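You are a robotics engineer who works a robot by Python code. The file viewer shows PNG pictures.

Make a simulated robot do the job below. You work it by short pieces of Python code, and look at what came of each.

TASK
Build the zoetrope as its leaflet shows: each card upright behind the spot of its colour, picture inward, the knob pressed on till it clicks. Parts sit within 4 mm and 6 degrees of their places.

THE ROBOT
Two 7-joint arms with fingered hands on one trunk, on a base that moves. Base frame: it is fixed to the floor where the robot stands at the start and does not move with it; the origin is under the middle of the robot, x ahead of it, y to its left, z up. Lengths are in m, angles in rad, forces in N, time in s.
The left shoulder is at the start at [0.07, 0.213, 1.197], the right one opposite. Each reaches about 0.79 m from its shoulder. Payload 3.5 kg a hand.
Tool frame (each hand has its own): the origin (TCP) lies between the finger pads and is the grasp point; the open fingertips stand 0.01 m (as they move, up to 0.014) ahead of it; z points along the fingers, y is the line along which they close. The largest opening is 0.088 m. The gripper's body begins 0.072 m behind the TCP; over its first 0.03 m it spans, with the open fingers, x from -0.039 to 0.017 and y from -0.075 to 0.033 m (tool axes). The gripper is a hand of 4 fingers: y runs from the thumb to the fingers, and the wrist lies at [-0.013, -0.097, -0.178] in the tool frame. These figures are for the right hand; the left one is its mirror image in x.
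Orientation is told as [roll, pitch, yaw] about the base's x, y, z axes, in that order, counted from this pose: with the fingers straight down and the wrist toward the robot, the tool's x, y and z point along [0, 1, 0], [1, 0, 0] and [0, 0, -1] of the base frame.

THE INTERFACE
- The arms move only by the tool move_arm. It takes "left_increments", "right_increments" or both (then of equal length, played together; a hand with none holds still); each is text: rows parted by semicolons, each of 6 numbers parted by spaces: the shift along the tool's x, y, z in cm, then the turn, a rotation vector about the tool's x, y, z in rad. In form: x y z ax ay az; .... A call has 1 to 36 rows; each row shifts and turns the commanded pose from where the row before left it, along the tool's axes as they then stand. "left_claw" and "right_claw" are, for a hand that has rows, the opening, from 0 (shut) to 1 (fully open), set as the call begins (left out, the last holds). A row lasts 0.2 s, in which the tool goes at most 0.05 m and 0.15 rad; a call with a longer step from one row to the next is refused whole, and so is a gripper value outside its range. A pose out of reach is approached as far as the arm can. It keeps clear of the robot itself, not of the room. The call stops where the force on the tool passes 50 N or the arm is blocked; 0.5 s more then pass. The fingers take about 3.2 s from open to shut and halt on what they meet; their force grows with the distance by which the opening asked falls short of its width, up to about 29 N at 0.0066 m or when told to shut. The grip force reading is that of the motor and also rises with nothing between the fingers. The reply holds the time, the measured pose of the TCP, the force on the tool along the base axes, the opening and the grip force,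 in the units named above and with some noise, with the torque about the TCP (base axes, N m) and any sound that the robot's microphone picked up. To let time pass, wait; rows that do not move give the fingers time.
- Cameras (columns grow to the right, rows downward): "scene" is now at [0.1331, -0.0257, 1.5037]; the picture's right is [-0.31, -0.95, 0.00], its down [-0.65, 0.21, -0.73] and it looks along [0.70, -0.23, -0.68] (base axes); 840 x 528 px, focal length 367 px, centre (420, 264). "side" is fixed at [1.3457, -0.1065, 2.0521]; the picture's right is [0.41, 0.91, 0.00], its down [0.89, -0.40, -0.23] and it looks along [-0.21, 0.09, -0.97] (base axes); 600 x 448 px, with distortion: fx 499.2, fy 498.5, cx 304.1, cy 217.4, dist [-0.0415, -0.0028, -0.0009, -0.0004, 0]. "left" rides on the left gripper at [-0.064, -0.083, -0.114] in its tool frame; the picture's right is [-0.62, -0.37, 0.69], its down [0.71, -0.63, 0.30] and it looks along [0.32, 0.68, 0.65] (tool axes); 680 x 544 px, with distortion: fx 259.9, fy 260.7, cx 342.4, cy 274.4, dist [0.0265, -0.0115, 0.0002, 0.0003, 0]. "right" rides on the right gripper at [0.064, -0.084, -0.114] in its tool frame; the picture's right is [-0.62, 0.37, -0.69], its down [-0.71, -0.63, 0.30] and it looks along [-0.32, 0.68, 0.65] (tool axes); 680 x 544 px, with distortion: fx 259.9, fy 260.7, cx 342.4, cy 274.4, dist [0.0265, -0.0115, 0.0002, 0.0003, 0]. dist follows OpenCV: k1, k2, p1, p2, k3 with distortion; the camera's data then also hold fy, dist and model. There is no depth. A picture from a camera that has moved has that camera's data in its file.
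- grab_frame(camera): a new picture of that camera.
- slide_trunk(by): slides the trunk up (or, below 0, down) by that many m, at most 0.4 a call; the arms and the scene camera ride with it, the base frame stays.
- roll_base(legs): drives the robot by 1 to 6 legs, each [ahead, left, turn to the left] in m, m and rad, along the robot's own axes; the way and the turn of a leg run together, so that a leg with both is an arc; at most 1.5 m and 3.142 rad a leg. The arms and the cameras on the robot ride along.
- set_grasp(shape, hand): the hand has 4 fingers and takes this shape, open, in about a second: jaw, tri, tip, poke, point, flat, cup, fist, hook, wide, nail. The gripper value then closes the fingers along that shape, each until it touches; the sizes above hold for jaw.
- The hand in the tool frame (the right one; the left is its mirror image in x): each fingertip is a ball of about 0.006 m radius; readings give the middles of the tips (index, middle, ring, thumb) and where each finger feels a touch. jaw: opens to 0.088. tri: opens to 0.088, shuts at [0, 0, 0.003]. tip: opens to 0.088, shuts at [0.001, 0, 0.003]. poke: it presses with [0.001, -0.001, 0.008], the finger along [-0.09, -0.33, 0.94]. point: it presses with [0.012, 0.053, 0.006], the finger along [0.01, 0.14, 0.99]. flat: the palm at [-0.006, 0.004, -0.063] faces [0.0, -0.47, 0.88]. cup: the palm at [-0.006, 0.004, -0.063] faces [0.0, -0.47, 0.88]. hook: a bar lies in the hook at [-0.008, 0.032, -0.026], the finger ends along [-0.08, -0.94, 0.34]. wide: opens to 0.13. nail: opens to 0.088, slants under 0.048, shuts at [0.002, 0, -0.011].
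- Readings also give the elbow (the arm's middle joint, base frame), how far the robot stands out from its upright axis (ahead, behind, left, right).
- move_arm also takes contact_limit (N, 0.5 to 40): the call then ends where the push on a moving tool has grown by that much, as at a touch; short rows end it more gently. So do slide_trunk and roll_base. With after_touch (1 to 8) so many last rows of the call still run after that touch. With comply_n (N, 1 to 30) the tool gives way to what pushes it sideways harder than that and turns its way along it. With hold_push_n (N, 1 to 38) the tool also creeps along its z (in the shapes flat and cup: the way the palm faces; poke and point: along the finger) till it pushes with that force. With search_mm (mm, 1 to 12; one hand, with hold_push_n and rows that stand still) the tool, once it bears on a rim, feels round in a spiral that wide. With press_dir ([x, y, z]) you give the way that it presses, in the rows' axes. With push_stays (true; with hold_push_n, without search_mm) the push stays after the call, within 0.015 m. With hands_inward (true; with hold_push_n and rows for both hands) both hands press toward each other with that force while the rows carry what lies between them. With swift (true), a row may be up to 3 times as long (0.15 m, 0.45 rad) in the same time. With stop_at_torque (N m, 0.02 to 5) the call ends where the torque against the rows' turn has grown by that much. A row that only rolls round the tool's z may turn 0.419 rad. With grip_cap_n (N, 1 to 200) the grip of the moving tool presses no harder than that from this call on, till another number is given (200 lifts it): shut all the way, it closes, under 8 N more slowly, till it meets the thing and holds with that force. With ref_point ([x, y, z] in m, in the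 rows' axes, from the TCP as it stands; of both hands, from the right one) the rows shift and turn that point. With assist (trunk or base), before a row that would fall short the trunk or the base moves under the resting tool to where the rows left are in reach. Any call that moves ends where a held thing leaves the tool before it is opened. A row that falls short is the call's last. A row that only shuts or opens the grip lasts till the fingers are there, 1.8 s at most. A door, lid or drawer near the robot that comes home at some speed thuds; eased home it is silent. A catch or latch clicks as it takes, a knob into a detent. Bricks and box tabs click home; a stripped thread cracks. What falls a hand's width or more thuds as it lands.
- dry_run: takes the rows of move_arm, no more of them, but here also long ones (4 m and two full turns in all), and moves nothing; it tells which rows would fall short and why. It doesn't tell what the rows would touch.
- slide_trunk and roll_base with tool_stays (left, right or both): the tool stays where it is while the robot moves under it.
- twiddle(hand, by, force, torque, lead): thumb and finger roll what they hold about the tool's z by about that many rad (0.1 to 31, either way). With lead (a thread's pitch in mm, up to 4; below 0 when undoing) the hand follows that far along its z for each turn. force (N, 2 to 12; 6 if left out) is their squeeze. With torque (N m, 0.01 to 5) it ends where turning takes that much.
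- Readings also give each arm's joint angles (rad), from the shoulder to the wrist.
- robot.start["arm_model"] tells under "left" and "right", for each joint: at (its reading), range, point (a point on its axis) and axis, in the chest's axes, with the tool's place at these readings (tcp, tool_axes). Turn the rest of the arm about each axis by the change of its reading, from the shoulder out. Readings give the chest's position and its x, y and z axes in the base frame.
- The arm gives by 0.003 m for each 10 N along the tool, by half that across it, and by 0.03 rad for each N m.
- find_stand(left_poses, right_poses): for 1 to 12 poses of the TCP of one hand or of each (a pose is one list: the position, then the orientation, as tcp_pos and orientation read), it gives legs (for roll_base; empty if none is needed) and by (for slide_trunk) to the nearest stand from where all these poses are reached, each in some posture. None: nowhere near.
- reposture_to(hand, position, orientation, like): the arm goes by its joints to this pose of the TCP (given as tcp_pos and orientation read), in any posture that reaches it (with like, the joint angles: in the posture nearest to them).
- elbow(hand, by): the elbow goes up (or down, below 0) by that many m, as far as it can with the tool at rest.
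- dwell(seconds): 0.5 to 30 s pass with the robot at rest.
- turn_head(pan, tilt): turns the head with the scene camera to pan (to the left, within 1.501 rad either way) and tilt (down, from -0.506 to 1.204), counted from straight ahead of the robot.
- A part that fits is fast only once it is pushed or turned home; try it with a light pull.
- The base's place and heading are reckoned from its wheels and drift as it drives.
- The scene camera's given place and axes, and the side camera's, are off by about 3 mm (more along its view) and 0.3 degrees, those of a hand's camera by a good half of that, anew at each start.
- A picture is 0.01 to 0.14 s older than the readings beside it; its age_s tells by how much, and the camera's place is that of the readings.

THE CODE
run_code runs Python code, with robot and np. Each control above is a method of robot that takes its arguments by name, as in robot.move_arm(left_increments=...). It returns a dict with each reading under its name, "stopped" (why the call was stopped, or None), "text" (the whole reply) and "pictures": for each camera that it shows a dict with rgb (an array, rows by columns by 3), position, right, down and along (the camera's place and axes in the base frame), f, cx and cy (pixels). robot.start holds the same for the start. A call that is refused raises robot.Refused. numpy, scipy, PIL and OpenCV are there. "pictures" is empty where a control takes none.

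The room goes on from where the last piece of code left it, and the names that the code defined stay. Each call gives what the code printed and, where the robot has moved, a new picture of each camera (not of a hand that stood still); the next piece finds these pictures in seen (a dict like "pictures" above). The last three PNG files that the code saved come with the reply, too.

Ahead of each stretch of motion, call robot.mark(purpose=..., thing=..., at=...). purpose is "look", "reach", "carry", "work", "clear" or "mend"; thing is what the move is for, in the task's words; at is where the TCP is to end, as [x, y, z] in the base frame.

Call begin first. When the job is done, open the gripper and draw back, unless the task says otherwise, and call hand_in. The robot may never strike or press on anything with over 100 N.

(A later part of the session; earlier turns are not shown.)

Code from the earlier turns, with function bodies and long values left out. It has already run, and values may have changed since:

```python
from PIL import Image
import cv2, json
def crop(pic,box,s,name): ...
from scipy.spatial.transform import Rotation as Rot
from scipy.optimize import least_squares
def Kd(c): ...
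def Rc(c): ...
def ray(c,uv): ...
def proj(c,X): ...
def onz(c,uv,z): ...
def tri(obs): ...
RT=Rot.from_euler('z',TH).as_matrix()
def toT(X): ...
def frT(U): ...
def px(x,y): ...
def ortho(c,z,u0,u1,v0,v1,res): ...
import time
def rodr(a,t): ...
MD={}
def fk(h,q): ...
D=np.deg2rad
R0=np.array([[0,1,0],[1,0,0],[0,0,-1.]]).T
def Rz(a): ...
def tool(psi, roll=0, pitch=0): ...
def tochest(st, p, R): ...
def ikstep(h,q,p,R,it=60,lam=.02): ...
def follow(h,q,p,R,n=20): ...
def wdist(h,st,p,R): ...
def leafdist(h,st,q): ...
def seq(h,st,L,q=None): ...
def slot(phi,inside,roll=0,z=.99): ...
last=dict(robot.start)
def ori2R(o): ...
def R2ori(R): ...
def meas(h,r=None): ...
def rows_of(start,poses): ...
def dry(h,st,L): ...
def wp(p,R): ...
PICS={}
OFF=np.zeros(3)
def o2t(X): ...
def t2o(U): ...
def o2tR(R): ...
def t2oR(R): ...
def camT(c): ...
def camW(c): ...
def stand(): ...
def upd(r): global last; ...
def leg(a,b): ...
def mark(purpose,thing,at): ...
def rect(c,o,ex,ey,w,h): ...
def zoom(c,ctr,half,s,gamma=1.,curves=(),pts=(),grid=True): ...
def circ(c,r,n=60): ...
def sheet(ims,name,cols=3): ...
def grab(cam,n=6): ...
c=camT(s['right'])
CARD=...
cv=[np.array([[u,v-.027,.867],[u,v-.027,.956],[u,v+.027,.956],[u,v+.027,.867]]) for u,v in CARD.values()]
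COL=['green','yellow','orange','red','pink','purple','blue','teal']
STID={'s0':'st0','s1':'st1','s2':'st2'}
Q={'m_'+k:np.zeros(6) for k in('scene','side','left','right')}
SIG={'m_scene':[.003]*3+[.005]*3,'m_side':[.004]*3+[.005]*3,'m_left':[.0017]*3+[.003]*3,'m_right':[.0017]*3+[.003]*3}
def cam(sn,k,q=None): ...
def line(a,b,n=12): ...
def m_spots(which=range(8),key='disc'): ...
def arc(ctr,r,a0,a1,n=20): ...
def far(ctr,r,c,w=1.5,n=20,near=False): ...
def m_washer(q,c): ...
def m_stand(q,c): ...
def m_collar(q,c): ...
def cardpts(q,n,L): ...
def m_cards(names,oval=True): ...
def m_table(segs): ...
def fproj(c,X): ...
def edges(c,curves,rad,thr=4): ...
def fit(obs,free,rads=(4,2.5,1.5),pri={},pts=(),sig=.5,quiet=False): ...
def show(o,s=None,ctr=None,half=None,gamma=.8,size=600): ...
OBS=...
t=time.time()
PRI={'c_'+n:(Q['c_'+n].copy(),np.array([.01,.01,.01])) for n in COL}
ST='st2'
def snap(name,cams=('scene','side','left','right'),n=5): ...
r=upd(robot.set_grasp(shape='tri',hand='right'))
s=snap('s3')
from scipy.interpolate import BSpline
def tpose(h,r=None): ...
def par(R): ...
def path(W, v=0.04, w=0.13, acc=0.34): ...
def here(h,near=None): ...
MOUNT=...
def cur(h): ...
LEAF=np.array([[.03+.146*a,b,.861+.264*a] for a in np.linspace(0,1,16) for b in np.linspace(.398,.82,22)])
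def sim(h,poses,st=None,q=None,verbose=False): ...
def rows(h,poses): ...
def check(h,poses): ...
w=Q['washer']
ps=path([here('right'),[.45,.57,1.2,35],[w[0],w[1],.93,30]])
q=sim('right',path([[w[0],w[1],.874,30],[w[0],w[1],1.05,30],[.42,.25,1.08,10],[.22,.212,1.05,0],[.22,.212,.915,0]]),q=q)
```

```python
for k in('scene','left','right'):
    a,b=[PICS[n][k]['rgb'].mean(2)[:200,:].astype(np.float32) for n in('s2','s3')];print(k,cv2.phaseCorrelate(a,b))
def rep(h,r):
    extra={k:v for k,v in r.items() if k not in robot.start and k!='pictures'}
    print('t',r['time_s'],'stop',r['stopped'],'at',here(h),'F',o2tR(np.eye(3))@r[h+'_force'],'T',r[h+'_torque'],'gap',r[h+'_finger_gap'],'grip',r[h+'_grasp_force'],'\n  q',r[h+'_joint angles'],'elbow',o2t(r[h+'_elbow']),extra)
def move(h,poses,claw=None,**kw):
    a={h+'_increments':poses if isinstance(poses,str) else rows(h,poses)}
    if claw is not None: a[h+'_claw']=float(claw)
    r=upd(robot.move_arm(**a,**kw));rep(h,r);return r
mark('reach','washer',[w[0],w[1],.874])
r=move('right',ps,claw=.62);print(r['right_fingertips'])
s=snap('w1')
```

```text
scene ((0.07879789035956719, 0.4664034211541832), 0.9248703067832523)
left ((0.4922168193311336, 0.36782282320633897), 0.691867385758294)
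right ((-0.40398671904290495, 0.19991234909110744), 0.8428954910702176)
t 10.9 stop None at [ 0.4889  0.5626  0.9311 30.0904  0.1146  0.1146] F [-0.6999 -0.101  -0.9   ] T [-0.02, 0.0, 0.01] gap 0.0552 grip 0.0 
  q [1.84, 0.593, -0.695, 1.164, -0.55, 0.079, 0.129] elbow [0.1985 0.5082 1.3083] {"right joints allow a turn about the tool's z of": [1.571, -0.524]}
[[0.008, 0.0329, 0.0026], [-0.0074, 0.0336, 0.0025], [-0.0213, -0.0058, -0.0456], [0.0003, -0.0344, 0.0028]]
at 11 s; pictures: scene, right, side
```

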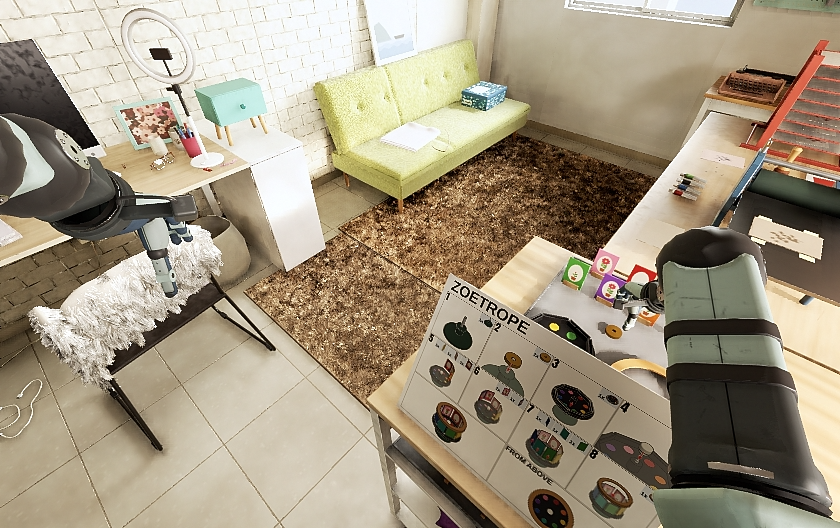

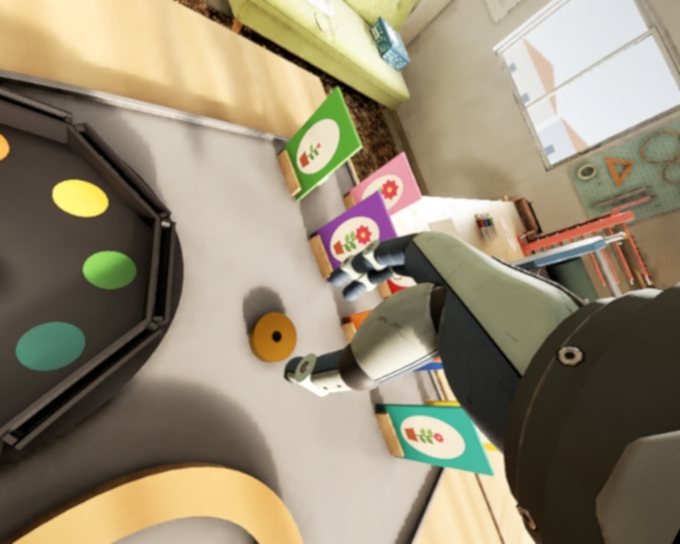

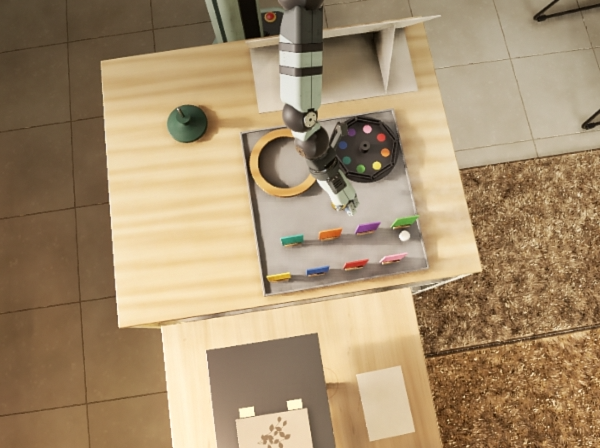

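```python
def addobs(sn,k,ms):
    o=(sn,k,ms);OBS[:]=[x for x in OBS if x[:2]!=o[:2]]+[o]
    if k!='side': Q.setdefault('e_'+sn+k,np.zeros(6));SIG['e_'+sn+k]=[.0009]*3+[.0012]*3
    return o
for o in list(OBS): addobs(*o)
o=addobs('w1','right',[m_washer,m_spots([0,1,7]),m_cards(['green','teal']),m_table([('l',.55,.95)])])
t=time.time();fit(OBS,[k for k in Q if k!='st0'],pri=PRI,rads=(4,2,1.5),quiet=True);print(time.time()-t)
for k in('st2','washer','wash_r','disc','spot','stand','collar','cardsz','oval','table','m_right','m_side','e_w1right'):print(k,Q[k])
OFF[:]=Q[ST]
def toolof(sn,h,q=None):
    # pose of the tool that goes with the fitted camera of that snap
    q=q or Q;c=cam(sn,h,q);m=q['m_'+h];Rw=np.array([c['right'],c['down'],c['along']]).T@cv2.Rodrigues(m[3:])[0].T
    R=Rw@MOUNT[h][1].T;return c['position']-Rw@m[:3]-R@MOUNT[h][0],R
p,R=toolof('w1','right');print(p,par(R),here('right'),'washer in tool',R.T@(Q['washer']-p))
def tipcurves(sn,h):
    p,R=toolof(sn,h);c=cam(sn,h);o=[]
    for t in PICS[sn]['r'][h+'_fingertips']:
        X=p+R@t;d=X-c['position'];d/=np.linalg.norm(d);a=np.cross(d,[0,0,1.]);a/=np.linalg.norm(a);b=np.cross(d,a);s=np.linspace(0,2*np.pi,30)
        o.append(X+.006*(np.outer(np.cos(s),a)+np.outer(np.sin(s),b)))
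    return o
c=cam('w1','right')
Image.fromarray(zoom(c,(300,320),80,7,curves=m_washer(Q,c)+tipcurves('w1','right'))).save('a.png')
Image.fromarray(zoom(c,(180,280),200,3.6,gamma=.55)).save('b.png')
Image.fromarray(show(o,size=1200)).save('c.png')
```

```text
20.888800859451294
st2 [0.011  0.0036 0.0085]
washer [0.4893 0.5619 0.8722]
wash_r [0.0177 0.0038]
disc [ 0.3601  0.6475  0.8713 -0.3314]
spot [0.054  0.0107]
stand [0.2216 0.2122]
collar [0.9078 0.018 ]
cardsz [0.0252 0.865  0.9501]
oval [0.0184 0.0287 0.9115]
table [ 0.0028 -0.0033  0.7063  0.8796  0.8596  0.0027]
m_right [ 0.001   0.0018 -0.0036 -0.0013  0.0003 -0.0006]
m_side [ 0.003  -0.0044 -0.0045 -0.0081 -0.0022  0.0011]
e_w1right [-0.0002  0.0004  0.0006  0.0007  0.0007 -0.0002]
[0.4892 0.5641 0.93  ] [30.0572  0.2444  0.1285] [ 0.491   0.565   0.9311 29.9914  0.1146  0.1146] washer in tool [-0.0022 -0.0008  0.0578]
at 11 s; pictures: a.png, b.png, c.png
```

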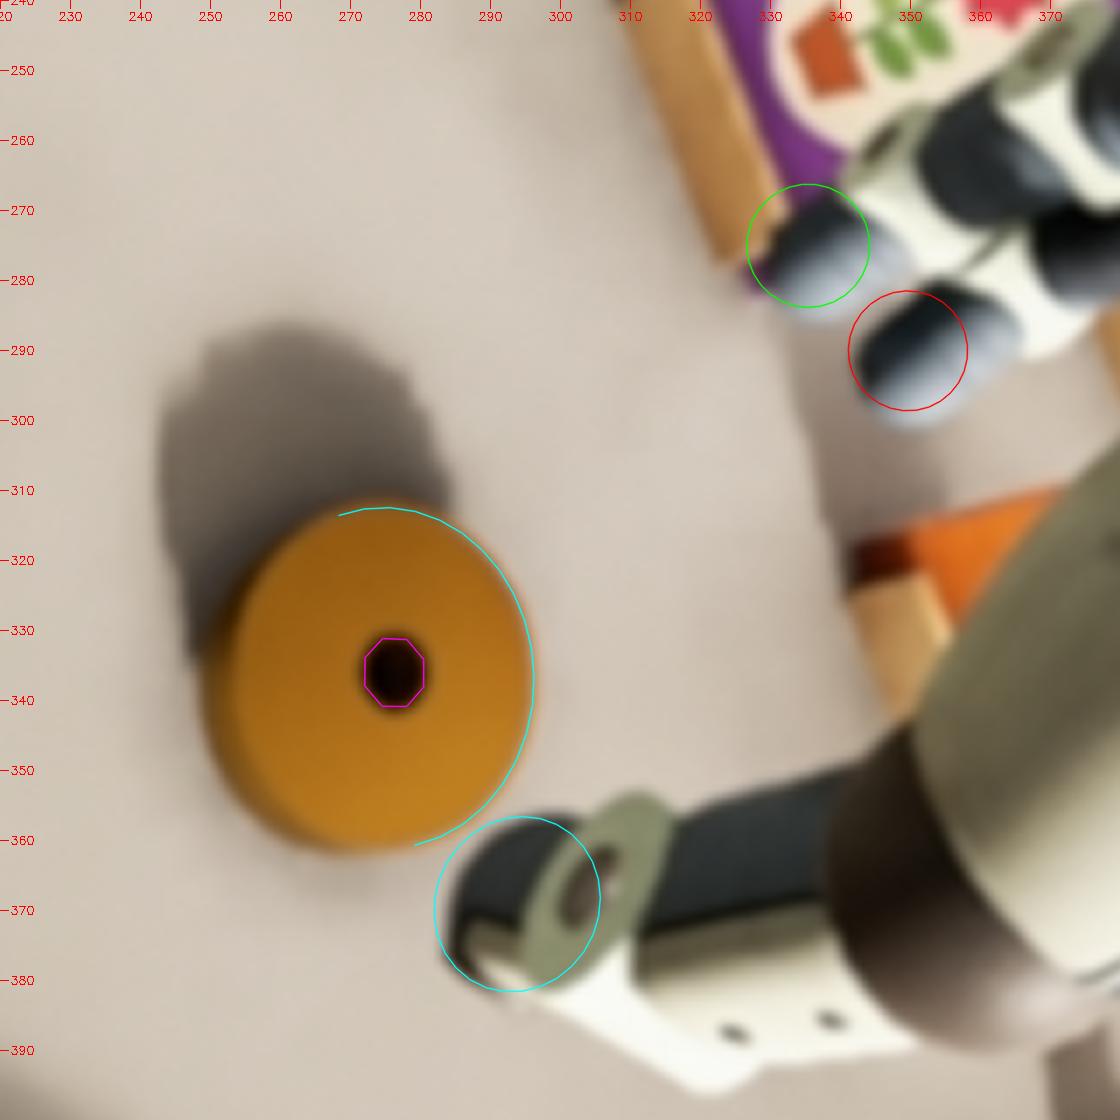

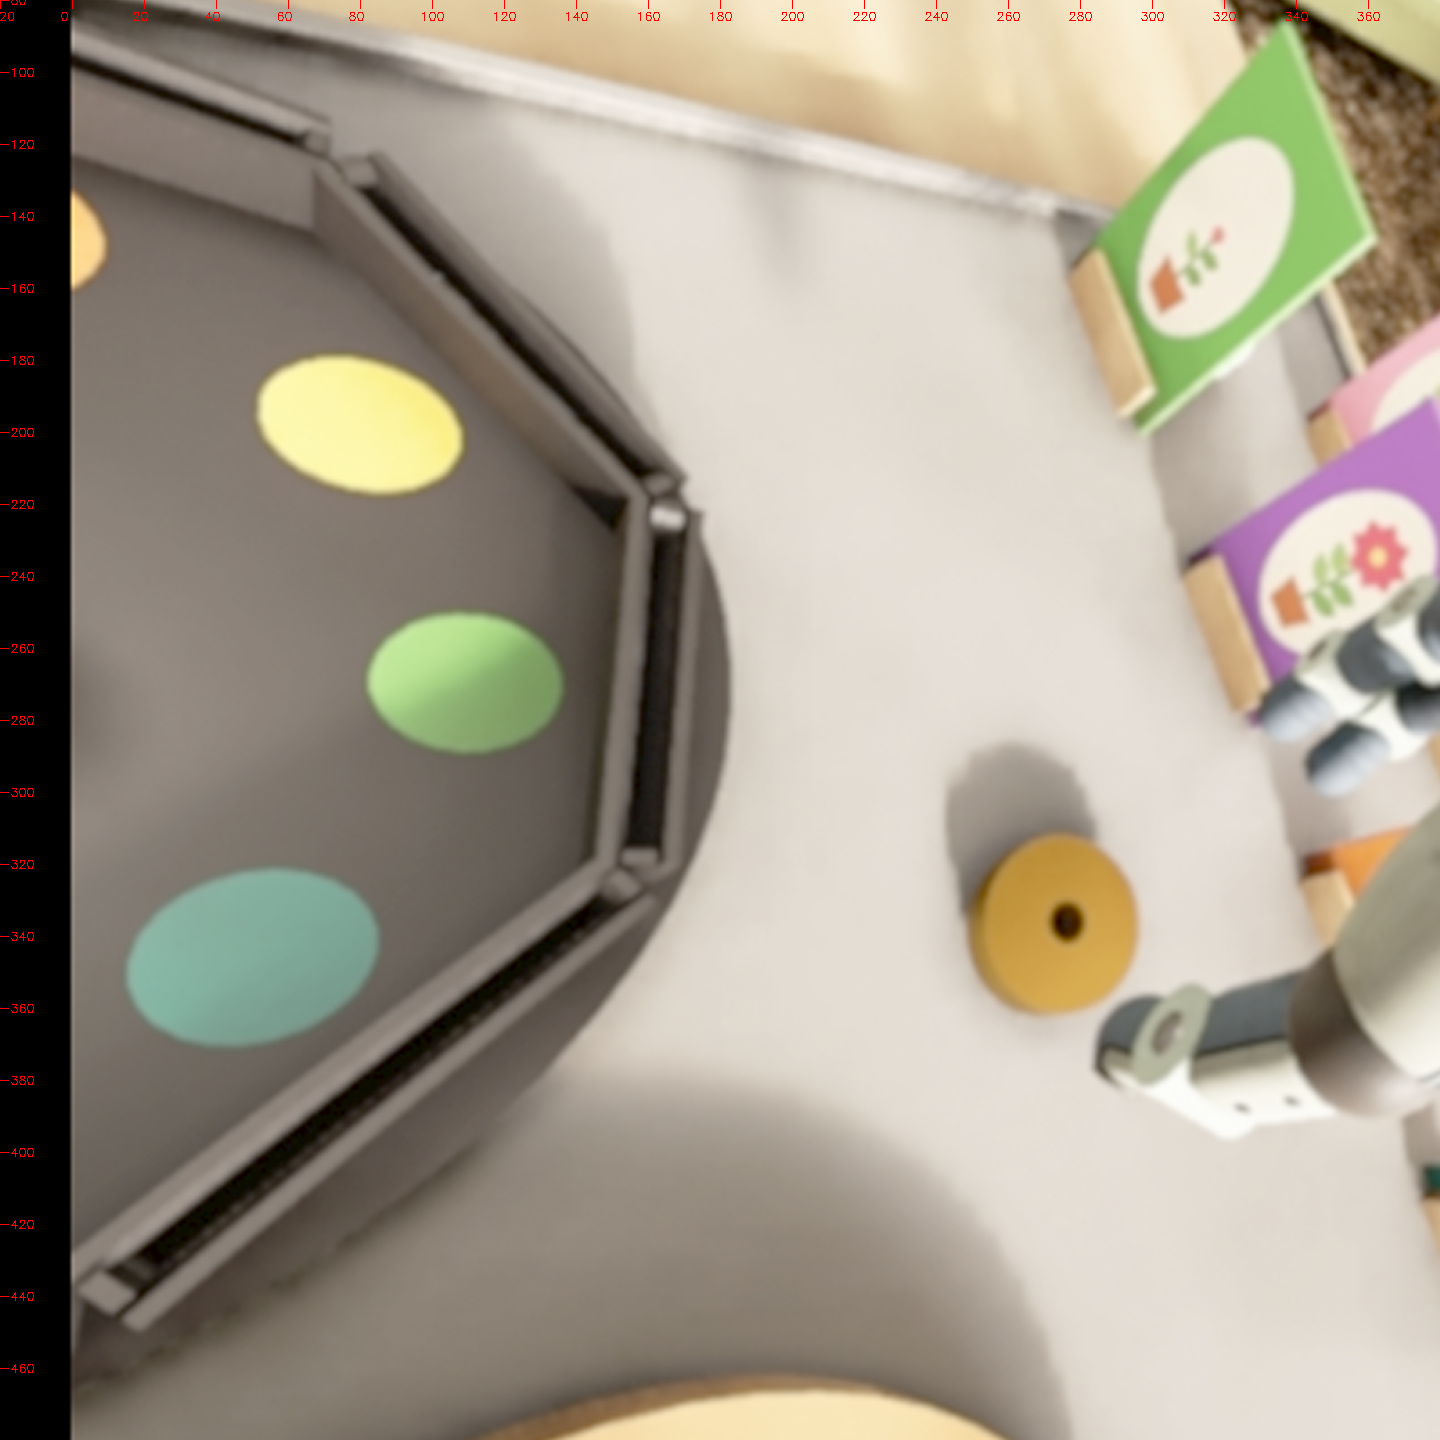

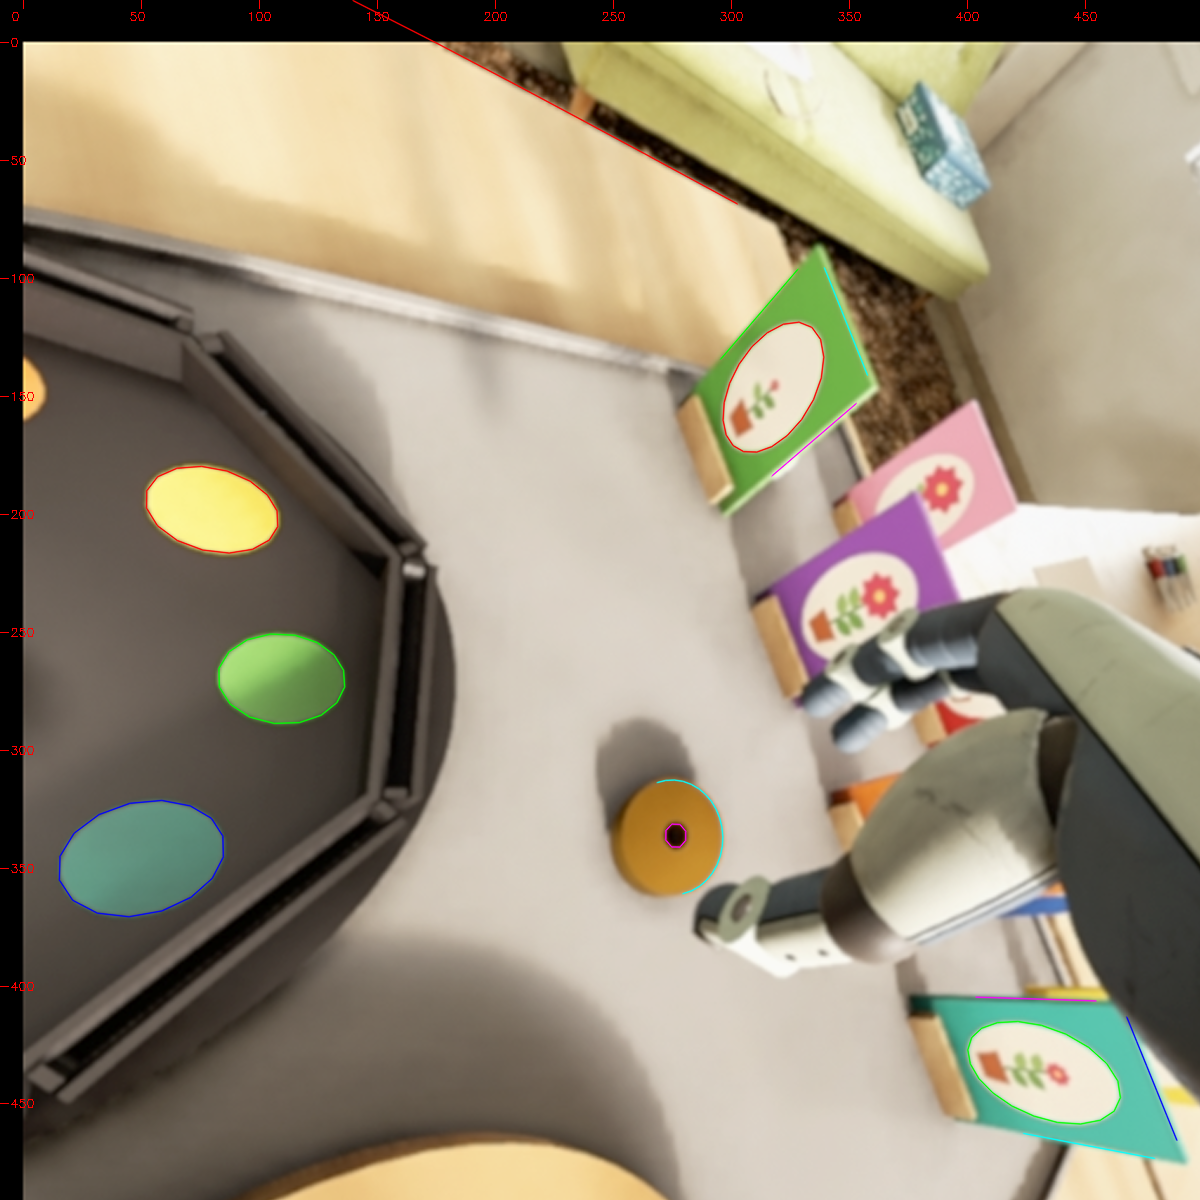

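```python
Q['wash_t']=np.array([.007]);Q['pin']=np.array([.0035,.953])
def m_washb(q,c): return [far(q['washer']-[0,0,q['wash_t'][0]],q['wash_r'][0],c,1.2,near=True)]
def sil(c,xy,r,z0,z1,n=8):
    d=np.array(xy)-c['position'][:2];L=np.linalg.norm(d);d/=L;s=np.array([-d[1],d[0]]);o=[]
    for sg in(1,-1):
        e=np.array(xy)+sg*s*r*np.sqrt(1-(r/L)**2)-d*r*r/L;o.append(line([*e,z0],[*e,z1],n))
    return o
def m_pin(q,c): return sil(c,q['stand'],q['pin'][0],.92,.948)+[far([*q['stand'],q['pin'][1]],q['pin'][0],c,.8,5)]
ob=[(a,b,[m_washer,m_washb]) for a,b in[('w1','right'),('s1','left'),('s2','scene'),('s1','scene')]]
fit(ob,['wash_t'],rads=(2,1.5))
op=[(a,b,[m_pin,m_collar]) for a,b in[('s0','left'),('s0','right')]]
fit(op,['pin'],rads=(2,1.5))
sheet([show(o) for o in ob+op],'a.png')
Q['slot']=np.array([.0725,.0018,.018,.026]);Q['discr']=np.array([.0875])
def slotpts(q,i,L,key='disc'):
    d=q[key];return (np.array(L)+[q['slot'][0],0,0])@Rz(d[3]+i*np.pi/4).T+d[:3]
def m_slots(which,key='disc',ends=False):
    def f(q,c):
        r,w,h,l=q['slot'];o=[]
        for i in which:
            o+=[slotpts(q,i,line([s*w,-.022,h],[s*w,.022,h],10),key) for s in(1,-1)]
            if ends: o+=[slotpts(q,i,line([-.001,s*l,h],[.001,s*l,h],3),key) for s in(1,-1)]
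        return o
    return f
c=cam('w1','right')
for a,b in[((66.5,144),(67,127.5)),((151,226),(154.5,218))]:
    X=onz(c,a,Q['disc'][2]);zs=np.linspace(0,.03,61);e=[np.linalg.norm(fproj(c,(X+[0,0,z])[None])[0]-b) for z in zs];print(np.linalg.norm(X[:2]-Q['disc'][:2])*np.cos(np.pi/8),zs[np.argmin(e)],min(e))
sheet([show(('w1','right',[m_slots([0,1,2,7],ends=True)]),size=900,gamma=.55),show(('s2','right',[m_slots(range(8))]),size=900,gamma=.55)],'b.png')
print('card bottom',[ (z,fproj(c,cardpts(Q,'green',[[-.0015,-.0252,z]]))[0]) for z in(.861,.864,.867)])
Image.fromarray(zoom(c,(320,150),65,9)).save('c.png')
```

```text
w1/right:48,0.15 s1/left:49,0.11 s2/scene:49,0.14 s1/scene:49,0.11
wash_t [0.008] +- [0.0002]
s0/left:48,0.17 s0/right:48,0.25
pin [0.0037 0.9517] +- [0.0001 0.0004]
0.06872310466942878 0.0135 0.3601432360405888
0.0697086019789033 0.0105 0.461412035312618
card bottom [(0.861, array([294.2193, 201.1827])), (0.864, array([295.8982, 199.7347])), (0.867, array([297.6023, 198.2648]))]
at 11 s; pictures: a.png, b.png, c.png
```

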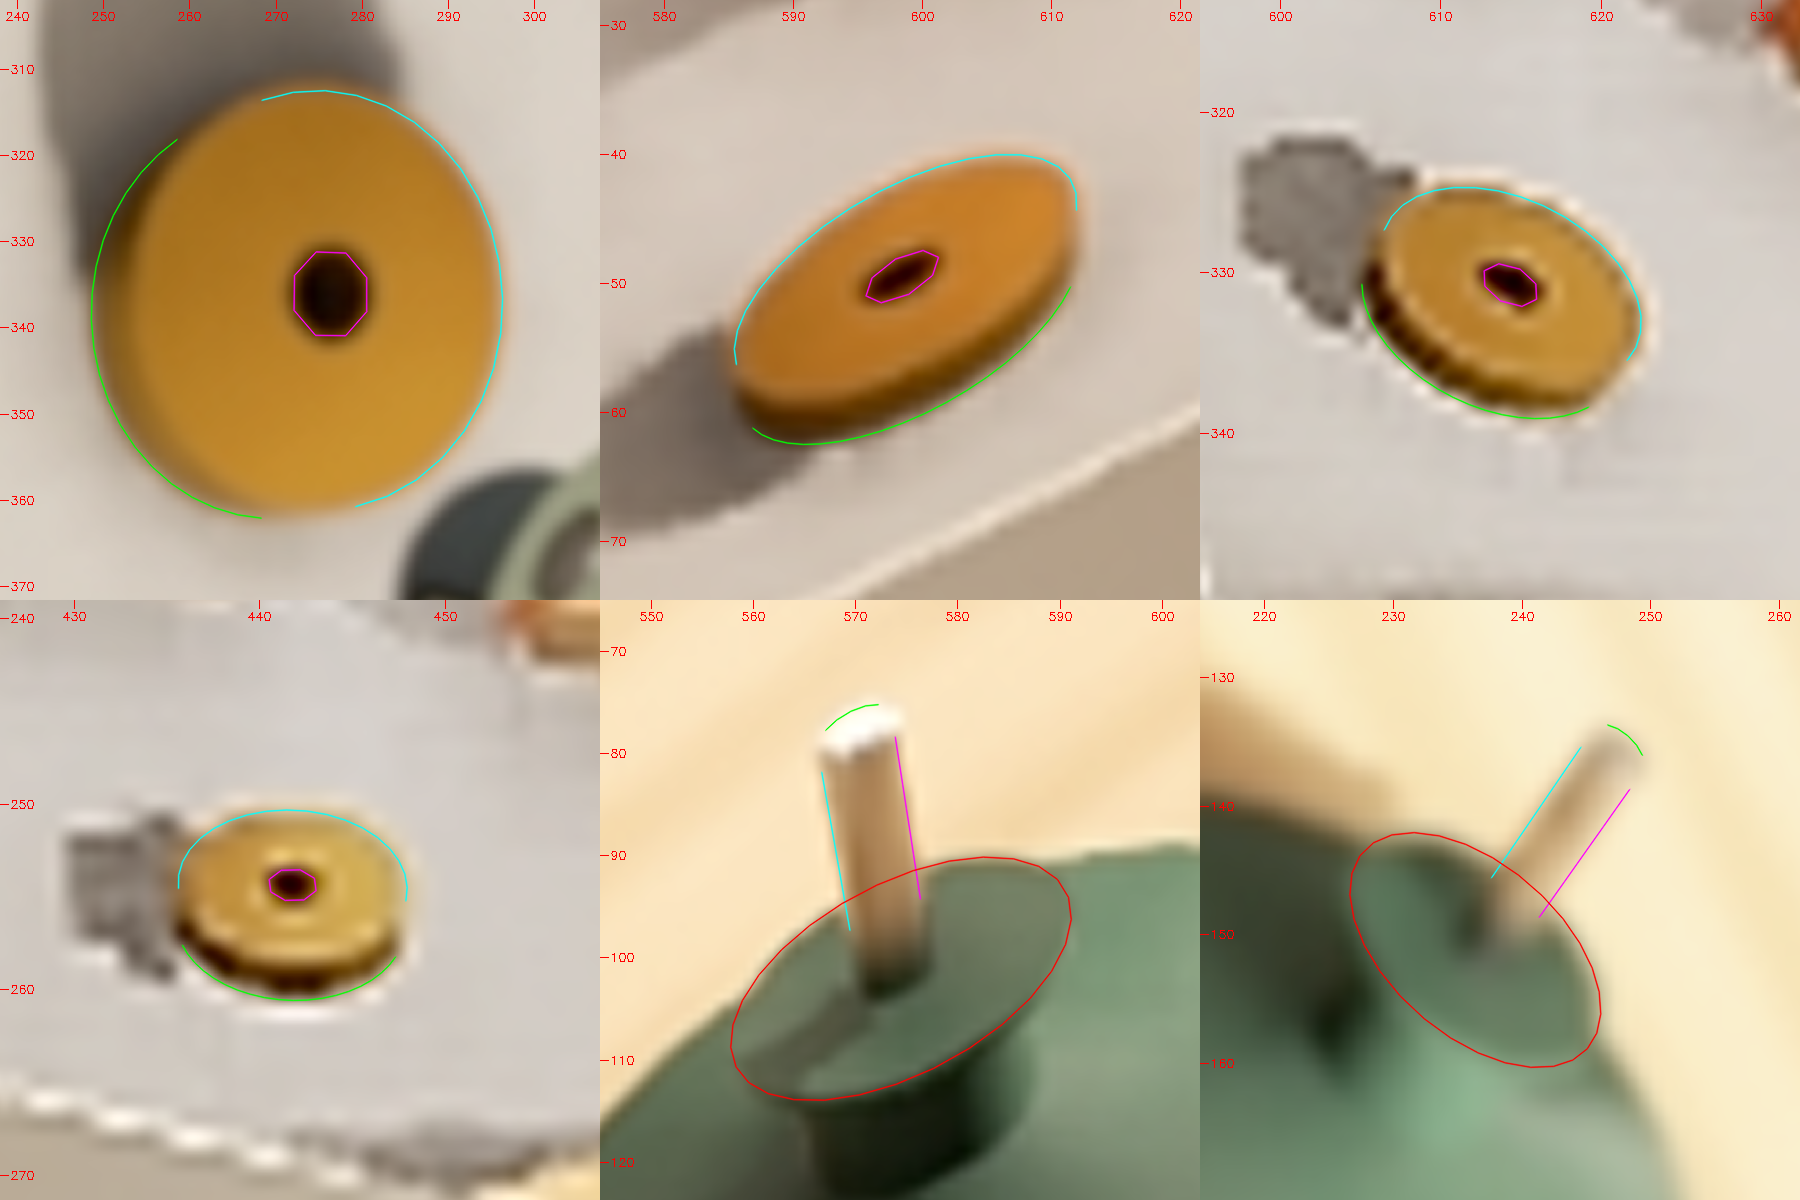

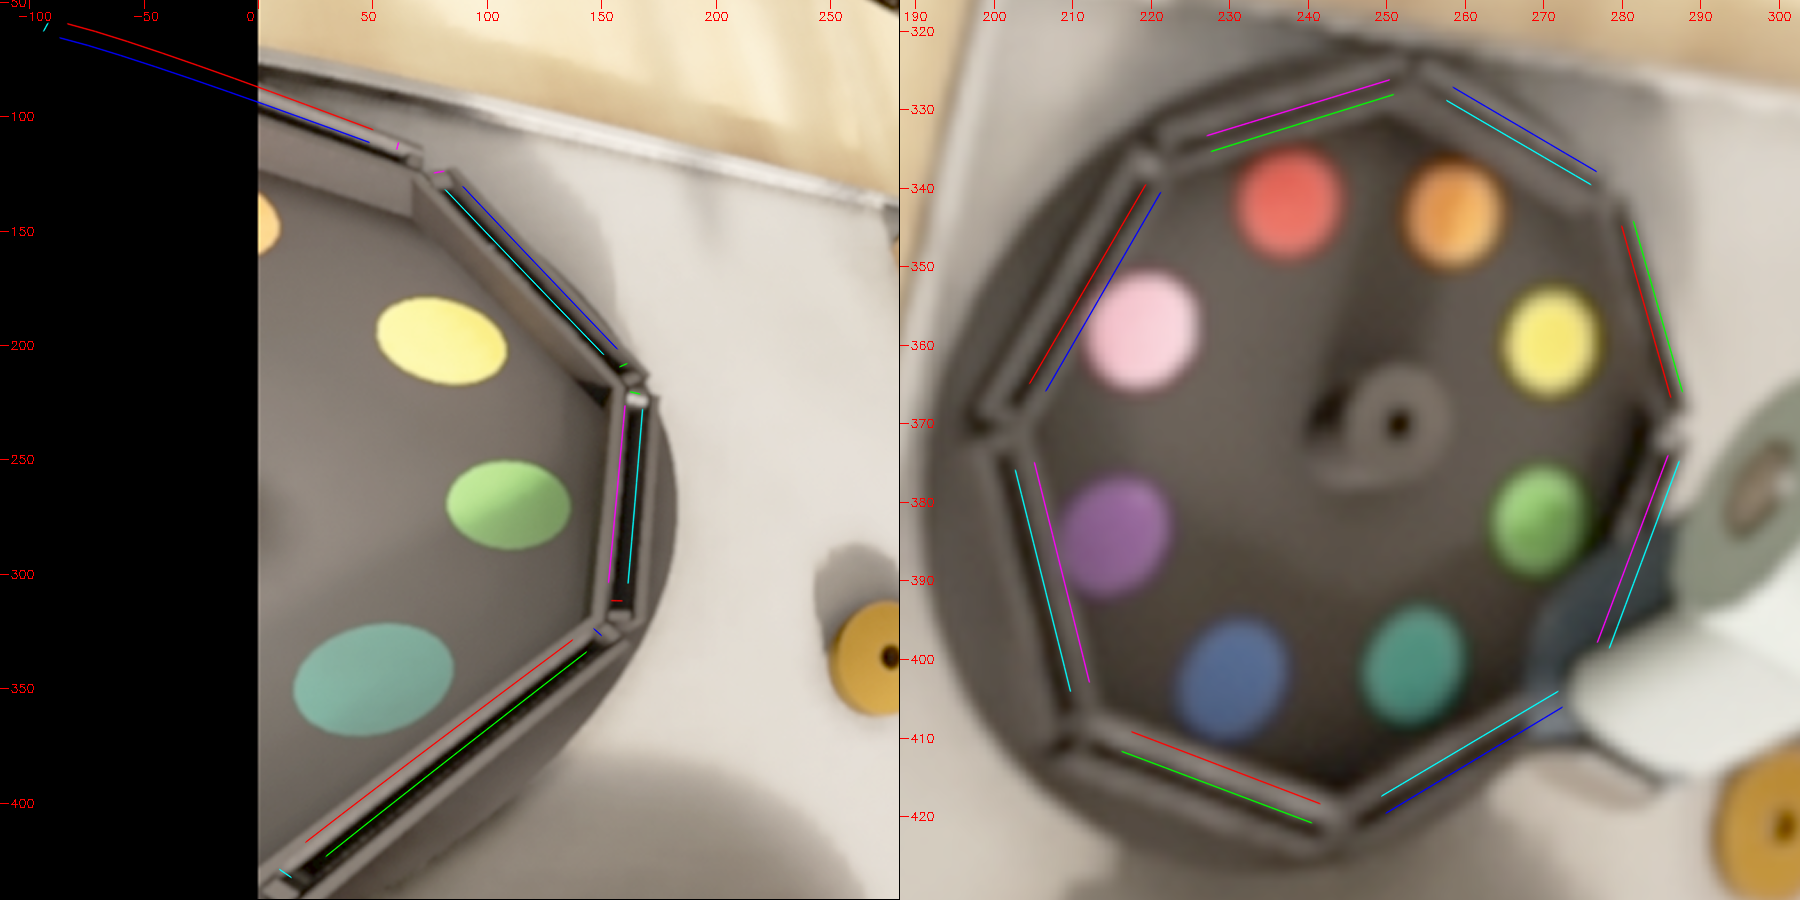

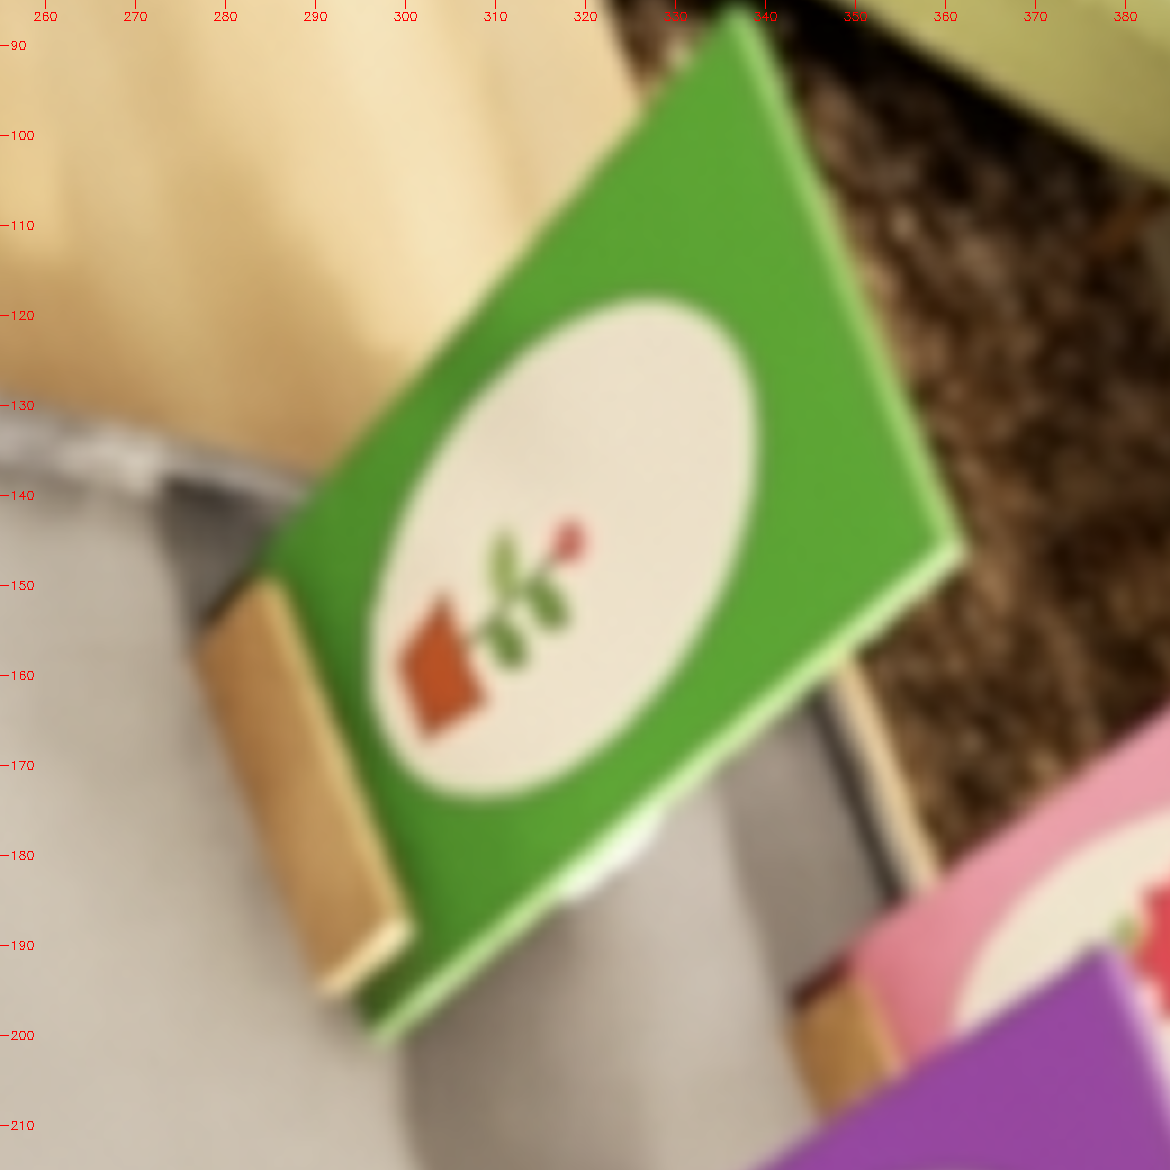

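```python
def steps(d,fr,rv=(0,0,0)):
    # d in m along the tool axes, split into fractions
    fr=np.array(fr,float)/np.sum(fr);cs=np.cumsum(fr)
    return rows_of((np.zeros(3),np.eye(3)),[(np.array(d)*s,Rot.from_rotvec(np.array(rv)*s).as_matrix()) for s in cs])
Z='0 0 0 0 0 0'
r=move('right',steps([-.002,-.0008,.049],[1,2,2,1]))
r=move('right',steps([0,0,.0115],[2,2,1,1,1,1,1,1]),contact_limit=2.5)
print(r['text'])
s=snap('w2',('right','scene'))
```

```text
t 12.0 stop None at [ 0.4912  0.561   0.8826 29.9916  0.1146  0.0573] F [ 0.536  -0.0522  0.5   ] T [-0.01, -0.03, -0.02] gap 0.0552 grip 0.2 
  q [1.672, 0.637, -0.588, 1.042, -0.515, 0.11, 0.154] elbow [0.2056 0.5027 1.2657] {"right joints allow a turn about the tool's z of": [1.571, -0.349]}
t 13.8 stop stopped in row 7 (right hand): the force on the tool changed by as much as was asked; the commanded pose now lies on the row's line, as far along as the tool got at [ 0.4892  0.56    0.8765 29.9916  0.1146  0.0573] F [ 1.1158 -0.6124  1.2   ] T [0.0, -0.06, 0.02] gap 0.0554 grip 0.1 
  q [1.648, 0.639, -0.569, 1.025, -0.508, 0.113, 0.159] elbow [0.2049 0.5028 1.2604] {'right_touch': [None, [-0.0094, 0.032, 0.01], None, None], "right joints allow a turn about the tool's z of": [1.396, -0.349], 'stopped in row 7 (right hand)': "the force on the tool changed by as much as was asked; the commanded pose now lies on the row's line, as far along as the tool got"}
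time_s: 13.8
left_tcp_pos: [0.6001, 0.6845, 1.2675]
left_orientation: [0.002, 0.001, 0.757]
left_force: [-0.4, -0.6, -0.3]
left_torque: [0.0, 0.02, -0.01]
left_finger_gap: 0.0873
left_grasp_force: 0.1
left_shape: jaw
left_fingertips: [[-0.0048, 0.0494, 0.0016], [0.0088, 0.0496, 0.0026], [0.023, 0.0499, 0.0002], [-0.0004, -0.0505, 0.0006]]
left_joint angles: [2.717, 0.36, 0.703, 1.733, 0.838, -0.36, -0.271]
left_elbow: [0.2573, 0.5623, 1.5172]
right_tcp_pos: [1.0924, 0.0891, 0.8765]
right_orientation: [0.002, 0.001, 0.24]
right_force: [0.9, -0.9, 1.2]
right_torque: [0.0, -0.06, 0.02]
right_finger_gap: 0.0554
right_grasp_force: 0.1
right_shape: tri
right_fingertips: [[0.008, 0.0329, 0.0026], [-0.0077, 0.0328, 0.0033], [-0.0213, -0.0058, -0.0456], [0.0003, -0.0344, 0.0028]]
right_touch: [-, [-0.0094, 0.032, 0.01], -, -]
right_joint angles: [1.648, 0.639, -0.569, 1.025, -0.508, 0.113, 0.159]
right_elbow: [0.8035, 0.1137, 1.2604]
right joints allow a turn about the tool's z of: [1.396, -0.349]
trunk travel left (down, up): [-0.83, 0.01]
robot x, y, heading: [0.3141, 0.1983, 0.759]
stands out: [0.605, 0.265, 0.37, 0.664]
chest position: [0.3161, 0.2027, 1.267]
chest axes: [[0.7264, 0.6872, -0.003], [-0.6872, 0.7264, 0.0011], [0.0029, 0.0013, 1.0]]
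head pan, tilt: [-0.312, 0.745]
stopped in row 7 (right hand): the force on the tool changed by as much as was asked; the commanded pose now lies on the row's line, as far along as the tool got
at 14 s; pictures: scene, right, side
```

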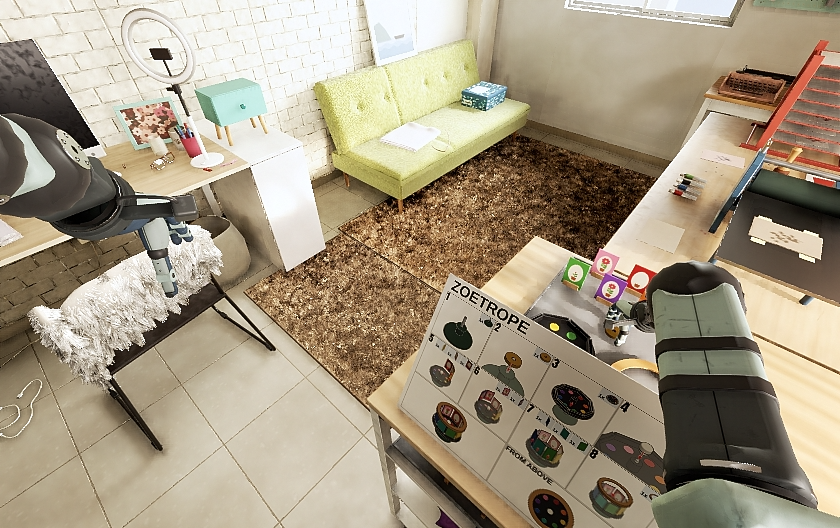

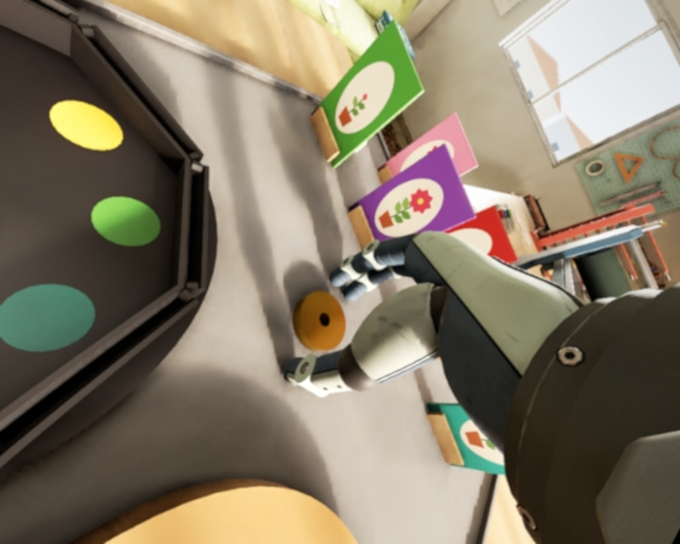

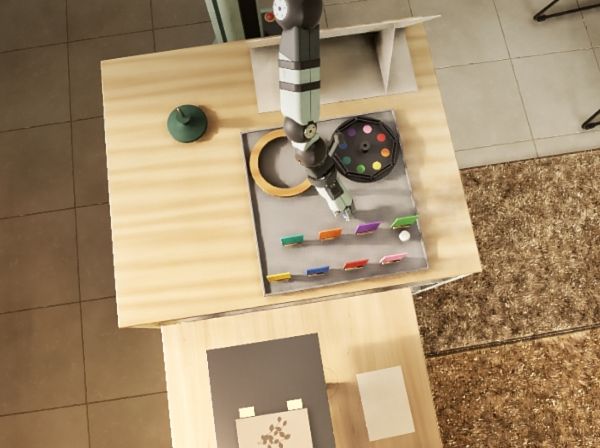

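```python
o=addobs('w2','right',[m_washer,m_washb,m_spots([0,1,7]),m_cards(['green'])])
fit([o],['e_w2right'],rads=(5,2.5,1.5))
p,R=toolof('w2','right');print(p,'washer top in tool',R.T@(Q['washer']-p))
r=move('right',Z,claw=0,grip_cap_n=12);print(r['right_fingertips'])
s=snap('w3',('right','scene'))
Image.fromarray(zoom(cam('w3','right'),(320,320),70,8,curves=tipcurves('w3','right'))).save('a.png')
```

```text
w2/right:134,0.21
e_w2right [-0.0011  0.0003 -0.0005  0.0002  0.002  -0.0001] +- [0.0001 0.0001 0.0001 0.0008 0.0009 0.0005]
[0.4884 0.5625 0.8747] washer top in tool [-0.0009  0.0006  0.0025]
t 15.9 stop None at [ 0.4888  0.5598  0.8765 29.9912  0.2292  0.1146] F [-0.3281 -0.3039  3.2   ] T [-0.01, 0.05, -0.04] gap 0.0283 grip 8.1 
  q [1.648, 0.641, -0.569, 1.023, -0.508, 0.11, 0.161] elbow [0.2049 0.5028 1.2604] {'left_mean force': [-0.07, 0.01, 0.08], 'right_mean force': [0.37, 0.03, 2.41], 'right_touch': [[0.0065, 0.0172, 0.0051], [-0.0072, 0.0134, 0.0032], None, [0.0, -0.0195, 0.0031]], "right joints allow a turn about the tool's z of": [1.396, -0.349]}
[[0.0064, 0.0187, 0.0028], [-0.0084, 0.0184, 0.0038], [-0.0208, -0.0058, -0.0513], [0.0003, -0.0234, 0.0021]]
at 16 s; pictures: scene, right, side, a.png
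```

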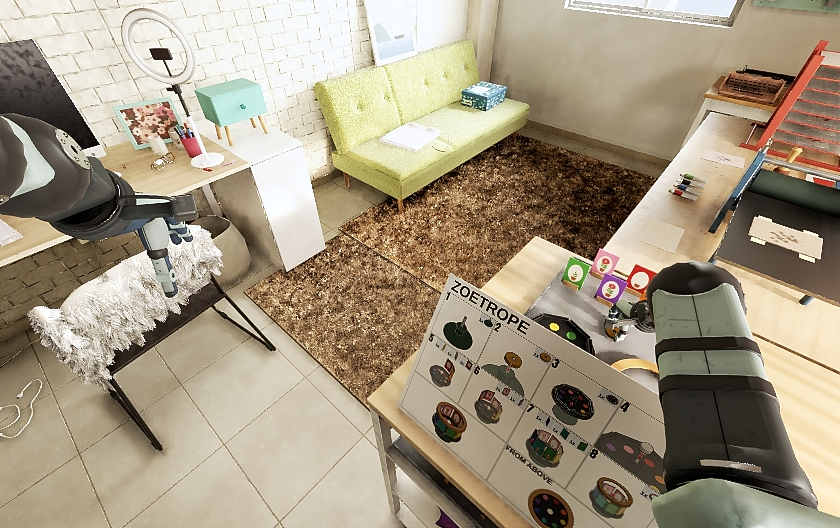

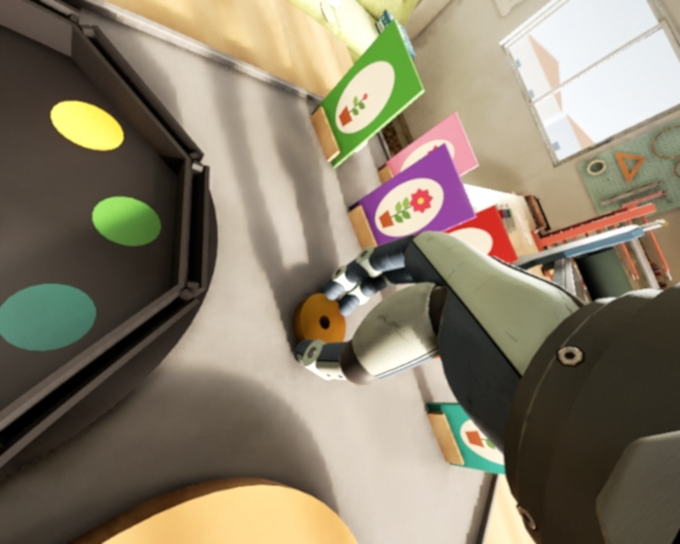

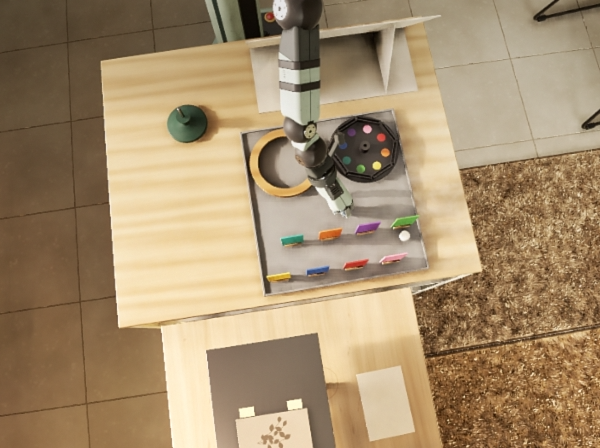

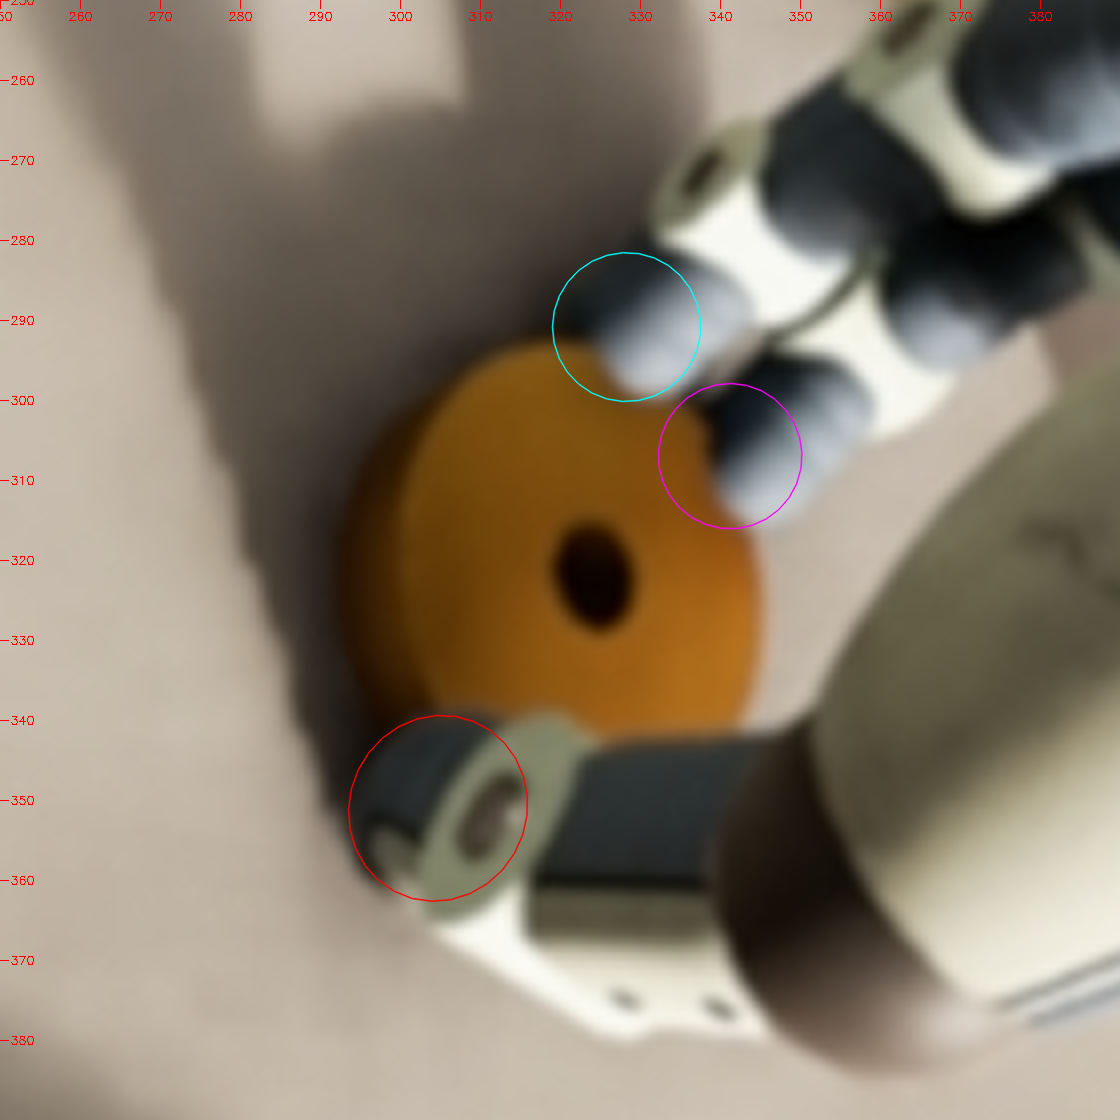

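```python
mark('carry','washer',[*Q['stand'],.918])
r=move('right',steps([0,0,-.06],[.4,.8,1.4,2,1.4]));print(r['right_fingertips'])
s=snap('w4',('right','scene'))
sheet([zoom(cam(n,'right'),(320,320),50,8) for n in('w3','w4')],'a.png')
```

```text
t 17.4 stop None at [ 0.4913  0.5629  0.9355 29.9916  0.1146  0.0573] F [ 0.1837 -0.9881 -0.9   ] T [0.01, -0.04, -0.03] gap 0.0277 grip 11.9 
  q [1.857, 0.599, -0.695, 1.173, -0.546, 0.072, 0.113] elbow [0.1992 0.5076 1.3123] {'right_touch': [[0.0054, 0.0166, 0.0028], [-0.0073, 0.0136, 0.003], None, [-0.0001, -0.0174, 0.0022]], "right joints allow a turn about the tool's z of": [1.571, -0.524]}
[[0.0084, 0.0191, 0.0033], [-0.0065, 0.0176, 0.0028], [-0.0213, -0.0046, -0.0557], [0.0002, -0.0216, 0.0018]]
at 17 s; pictures: scene, right, side, a.png
```

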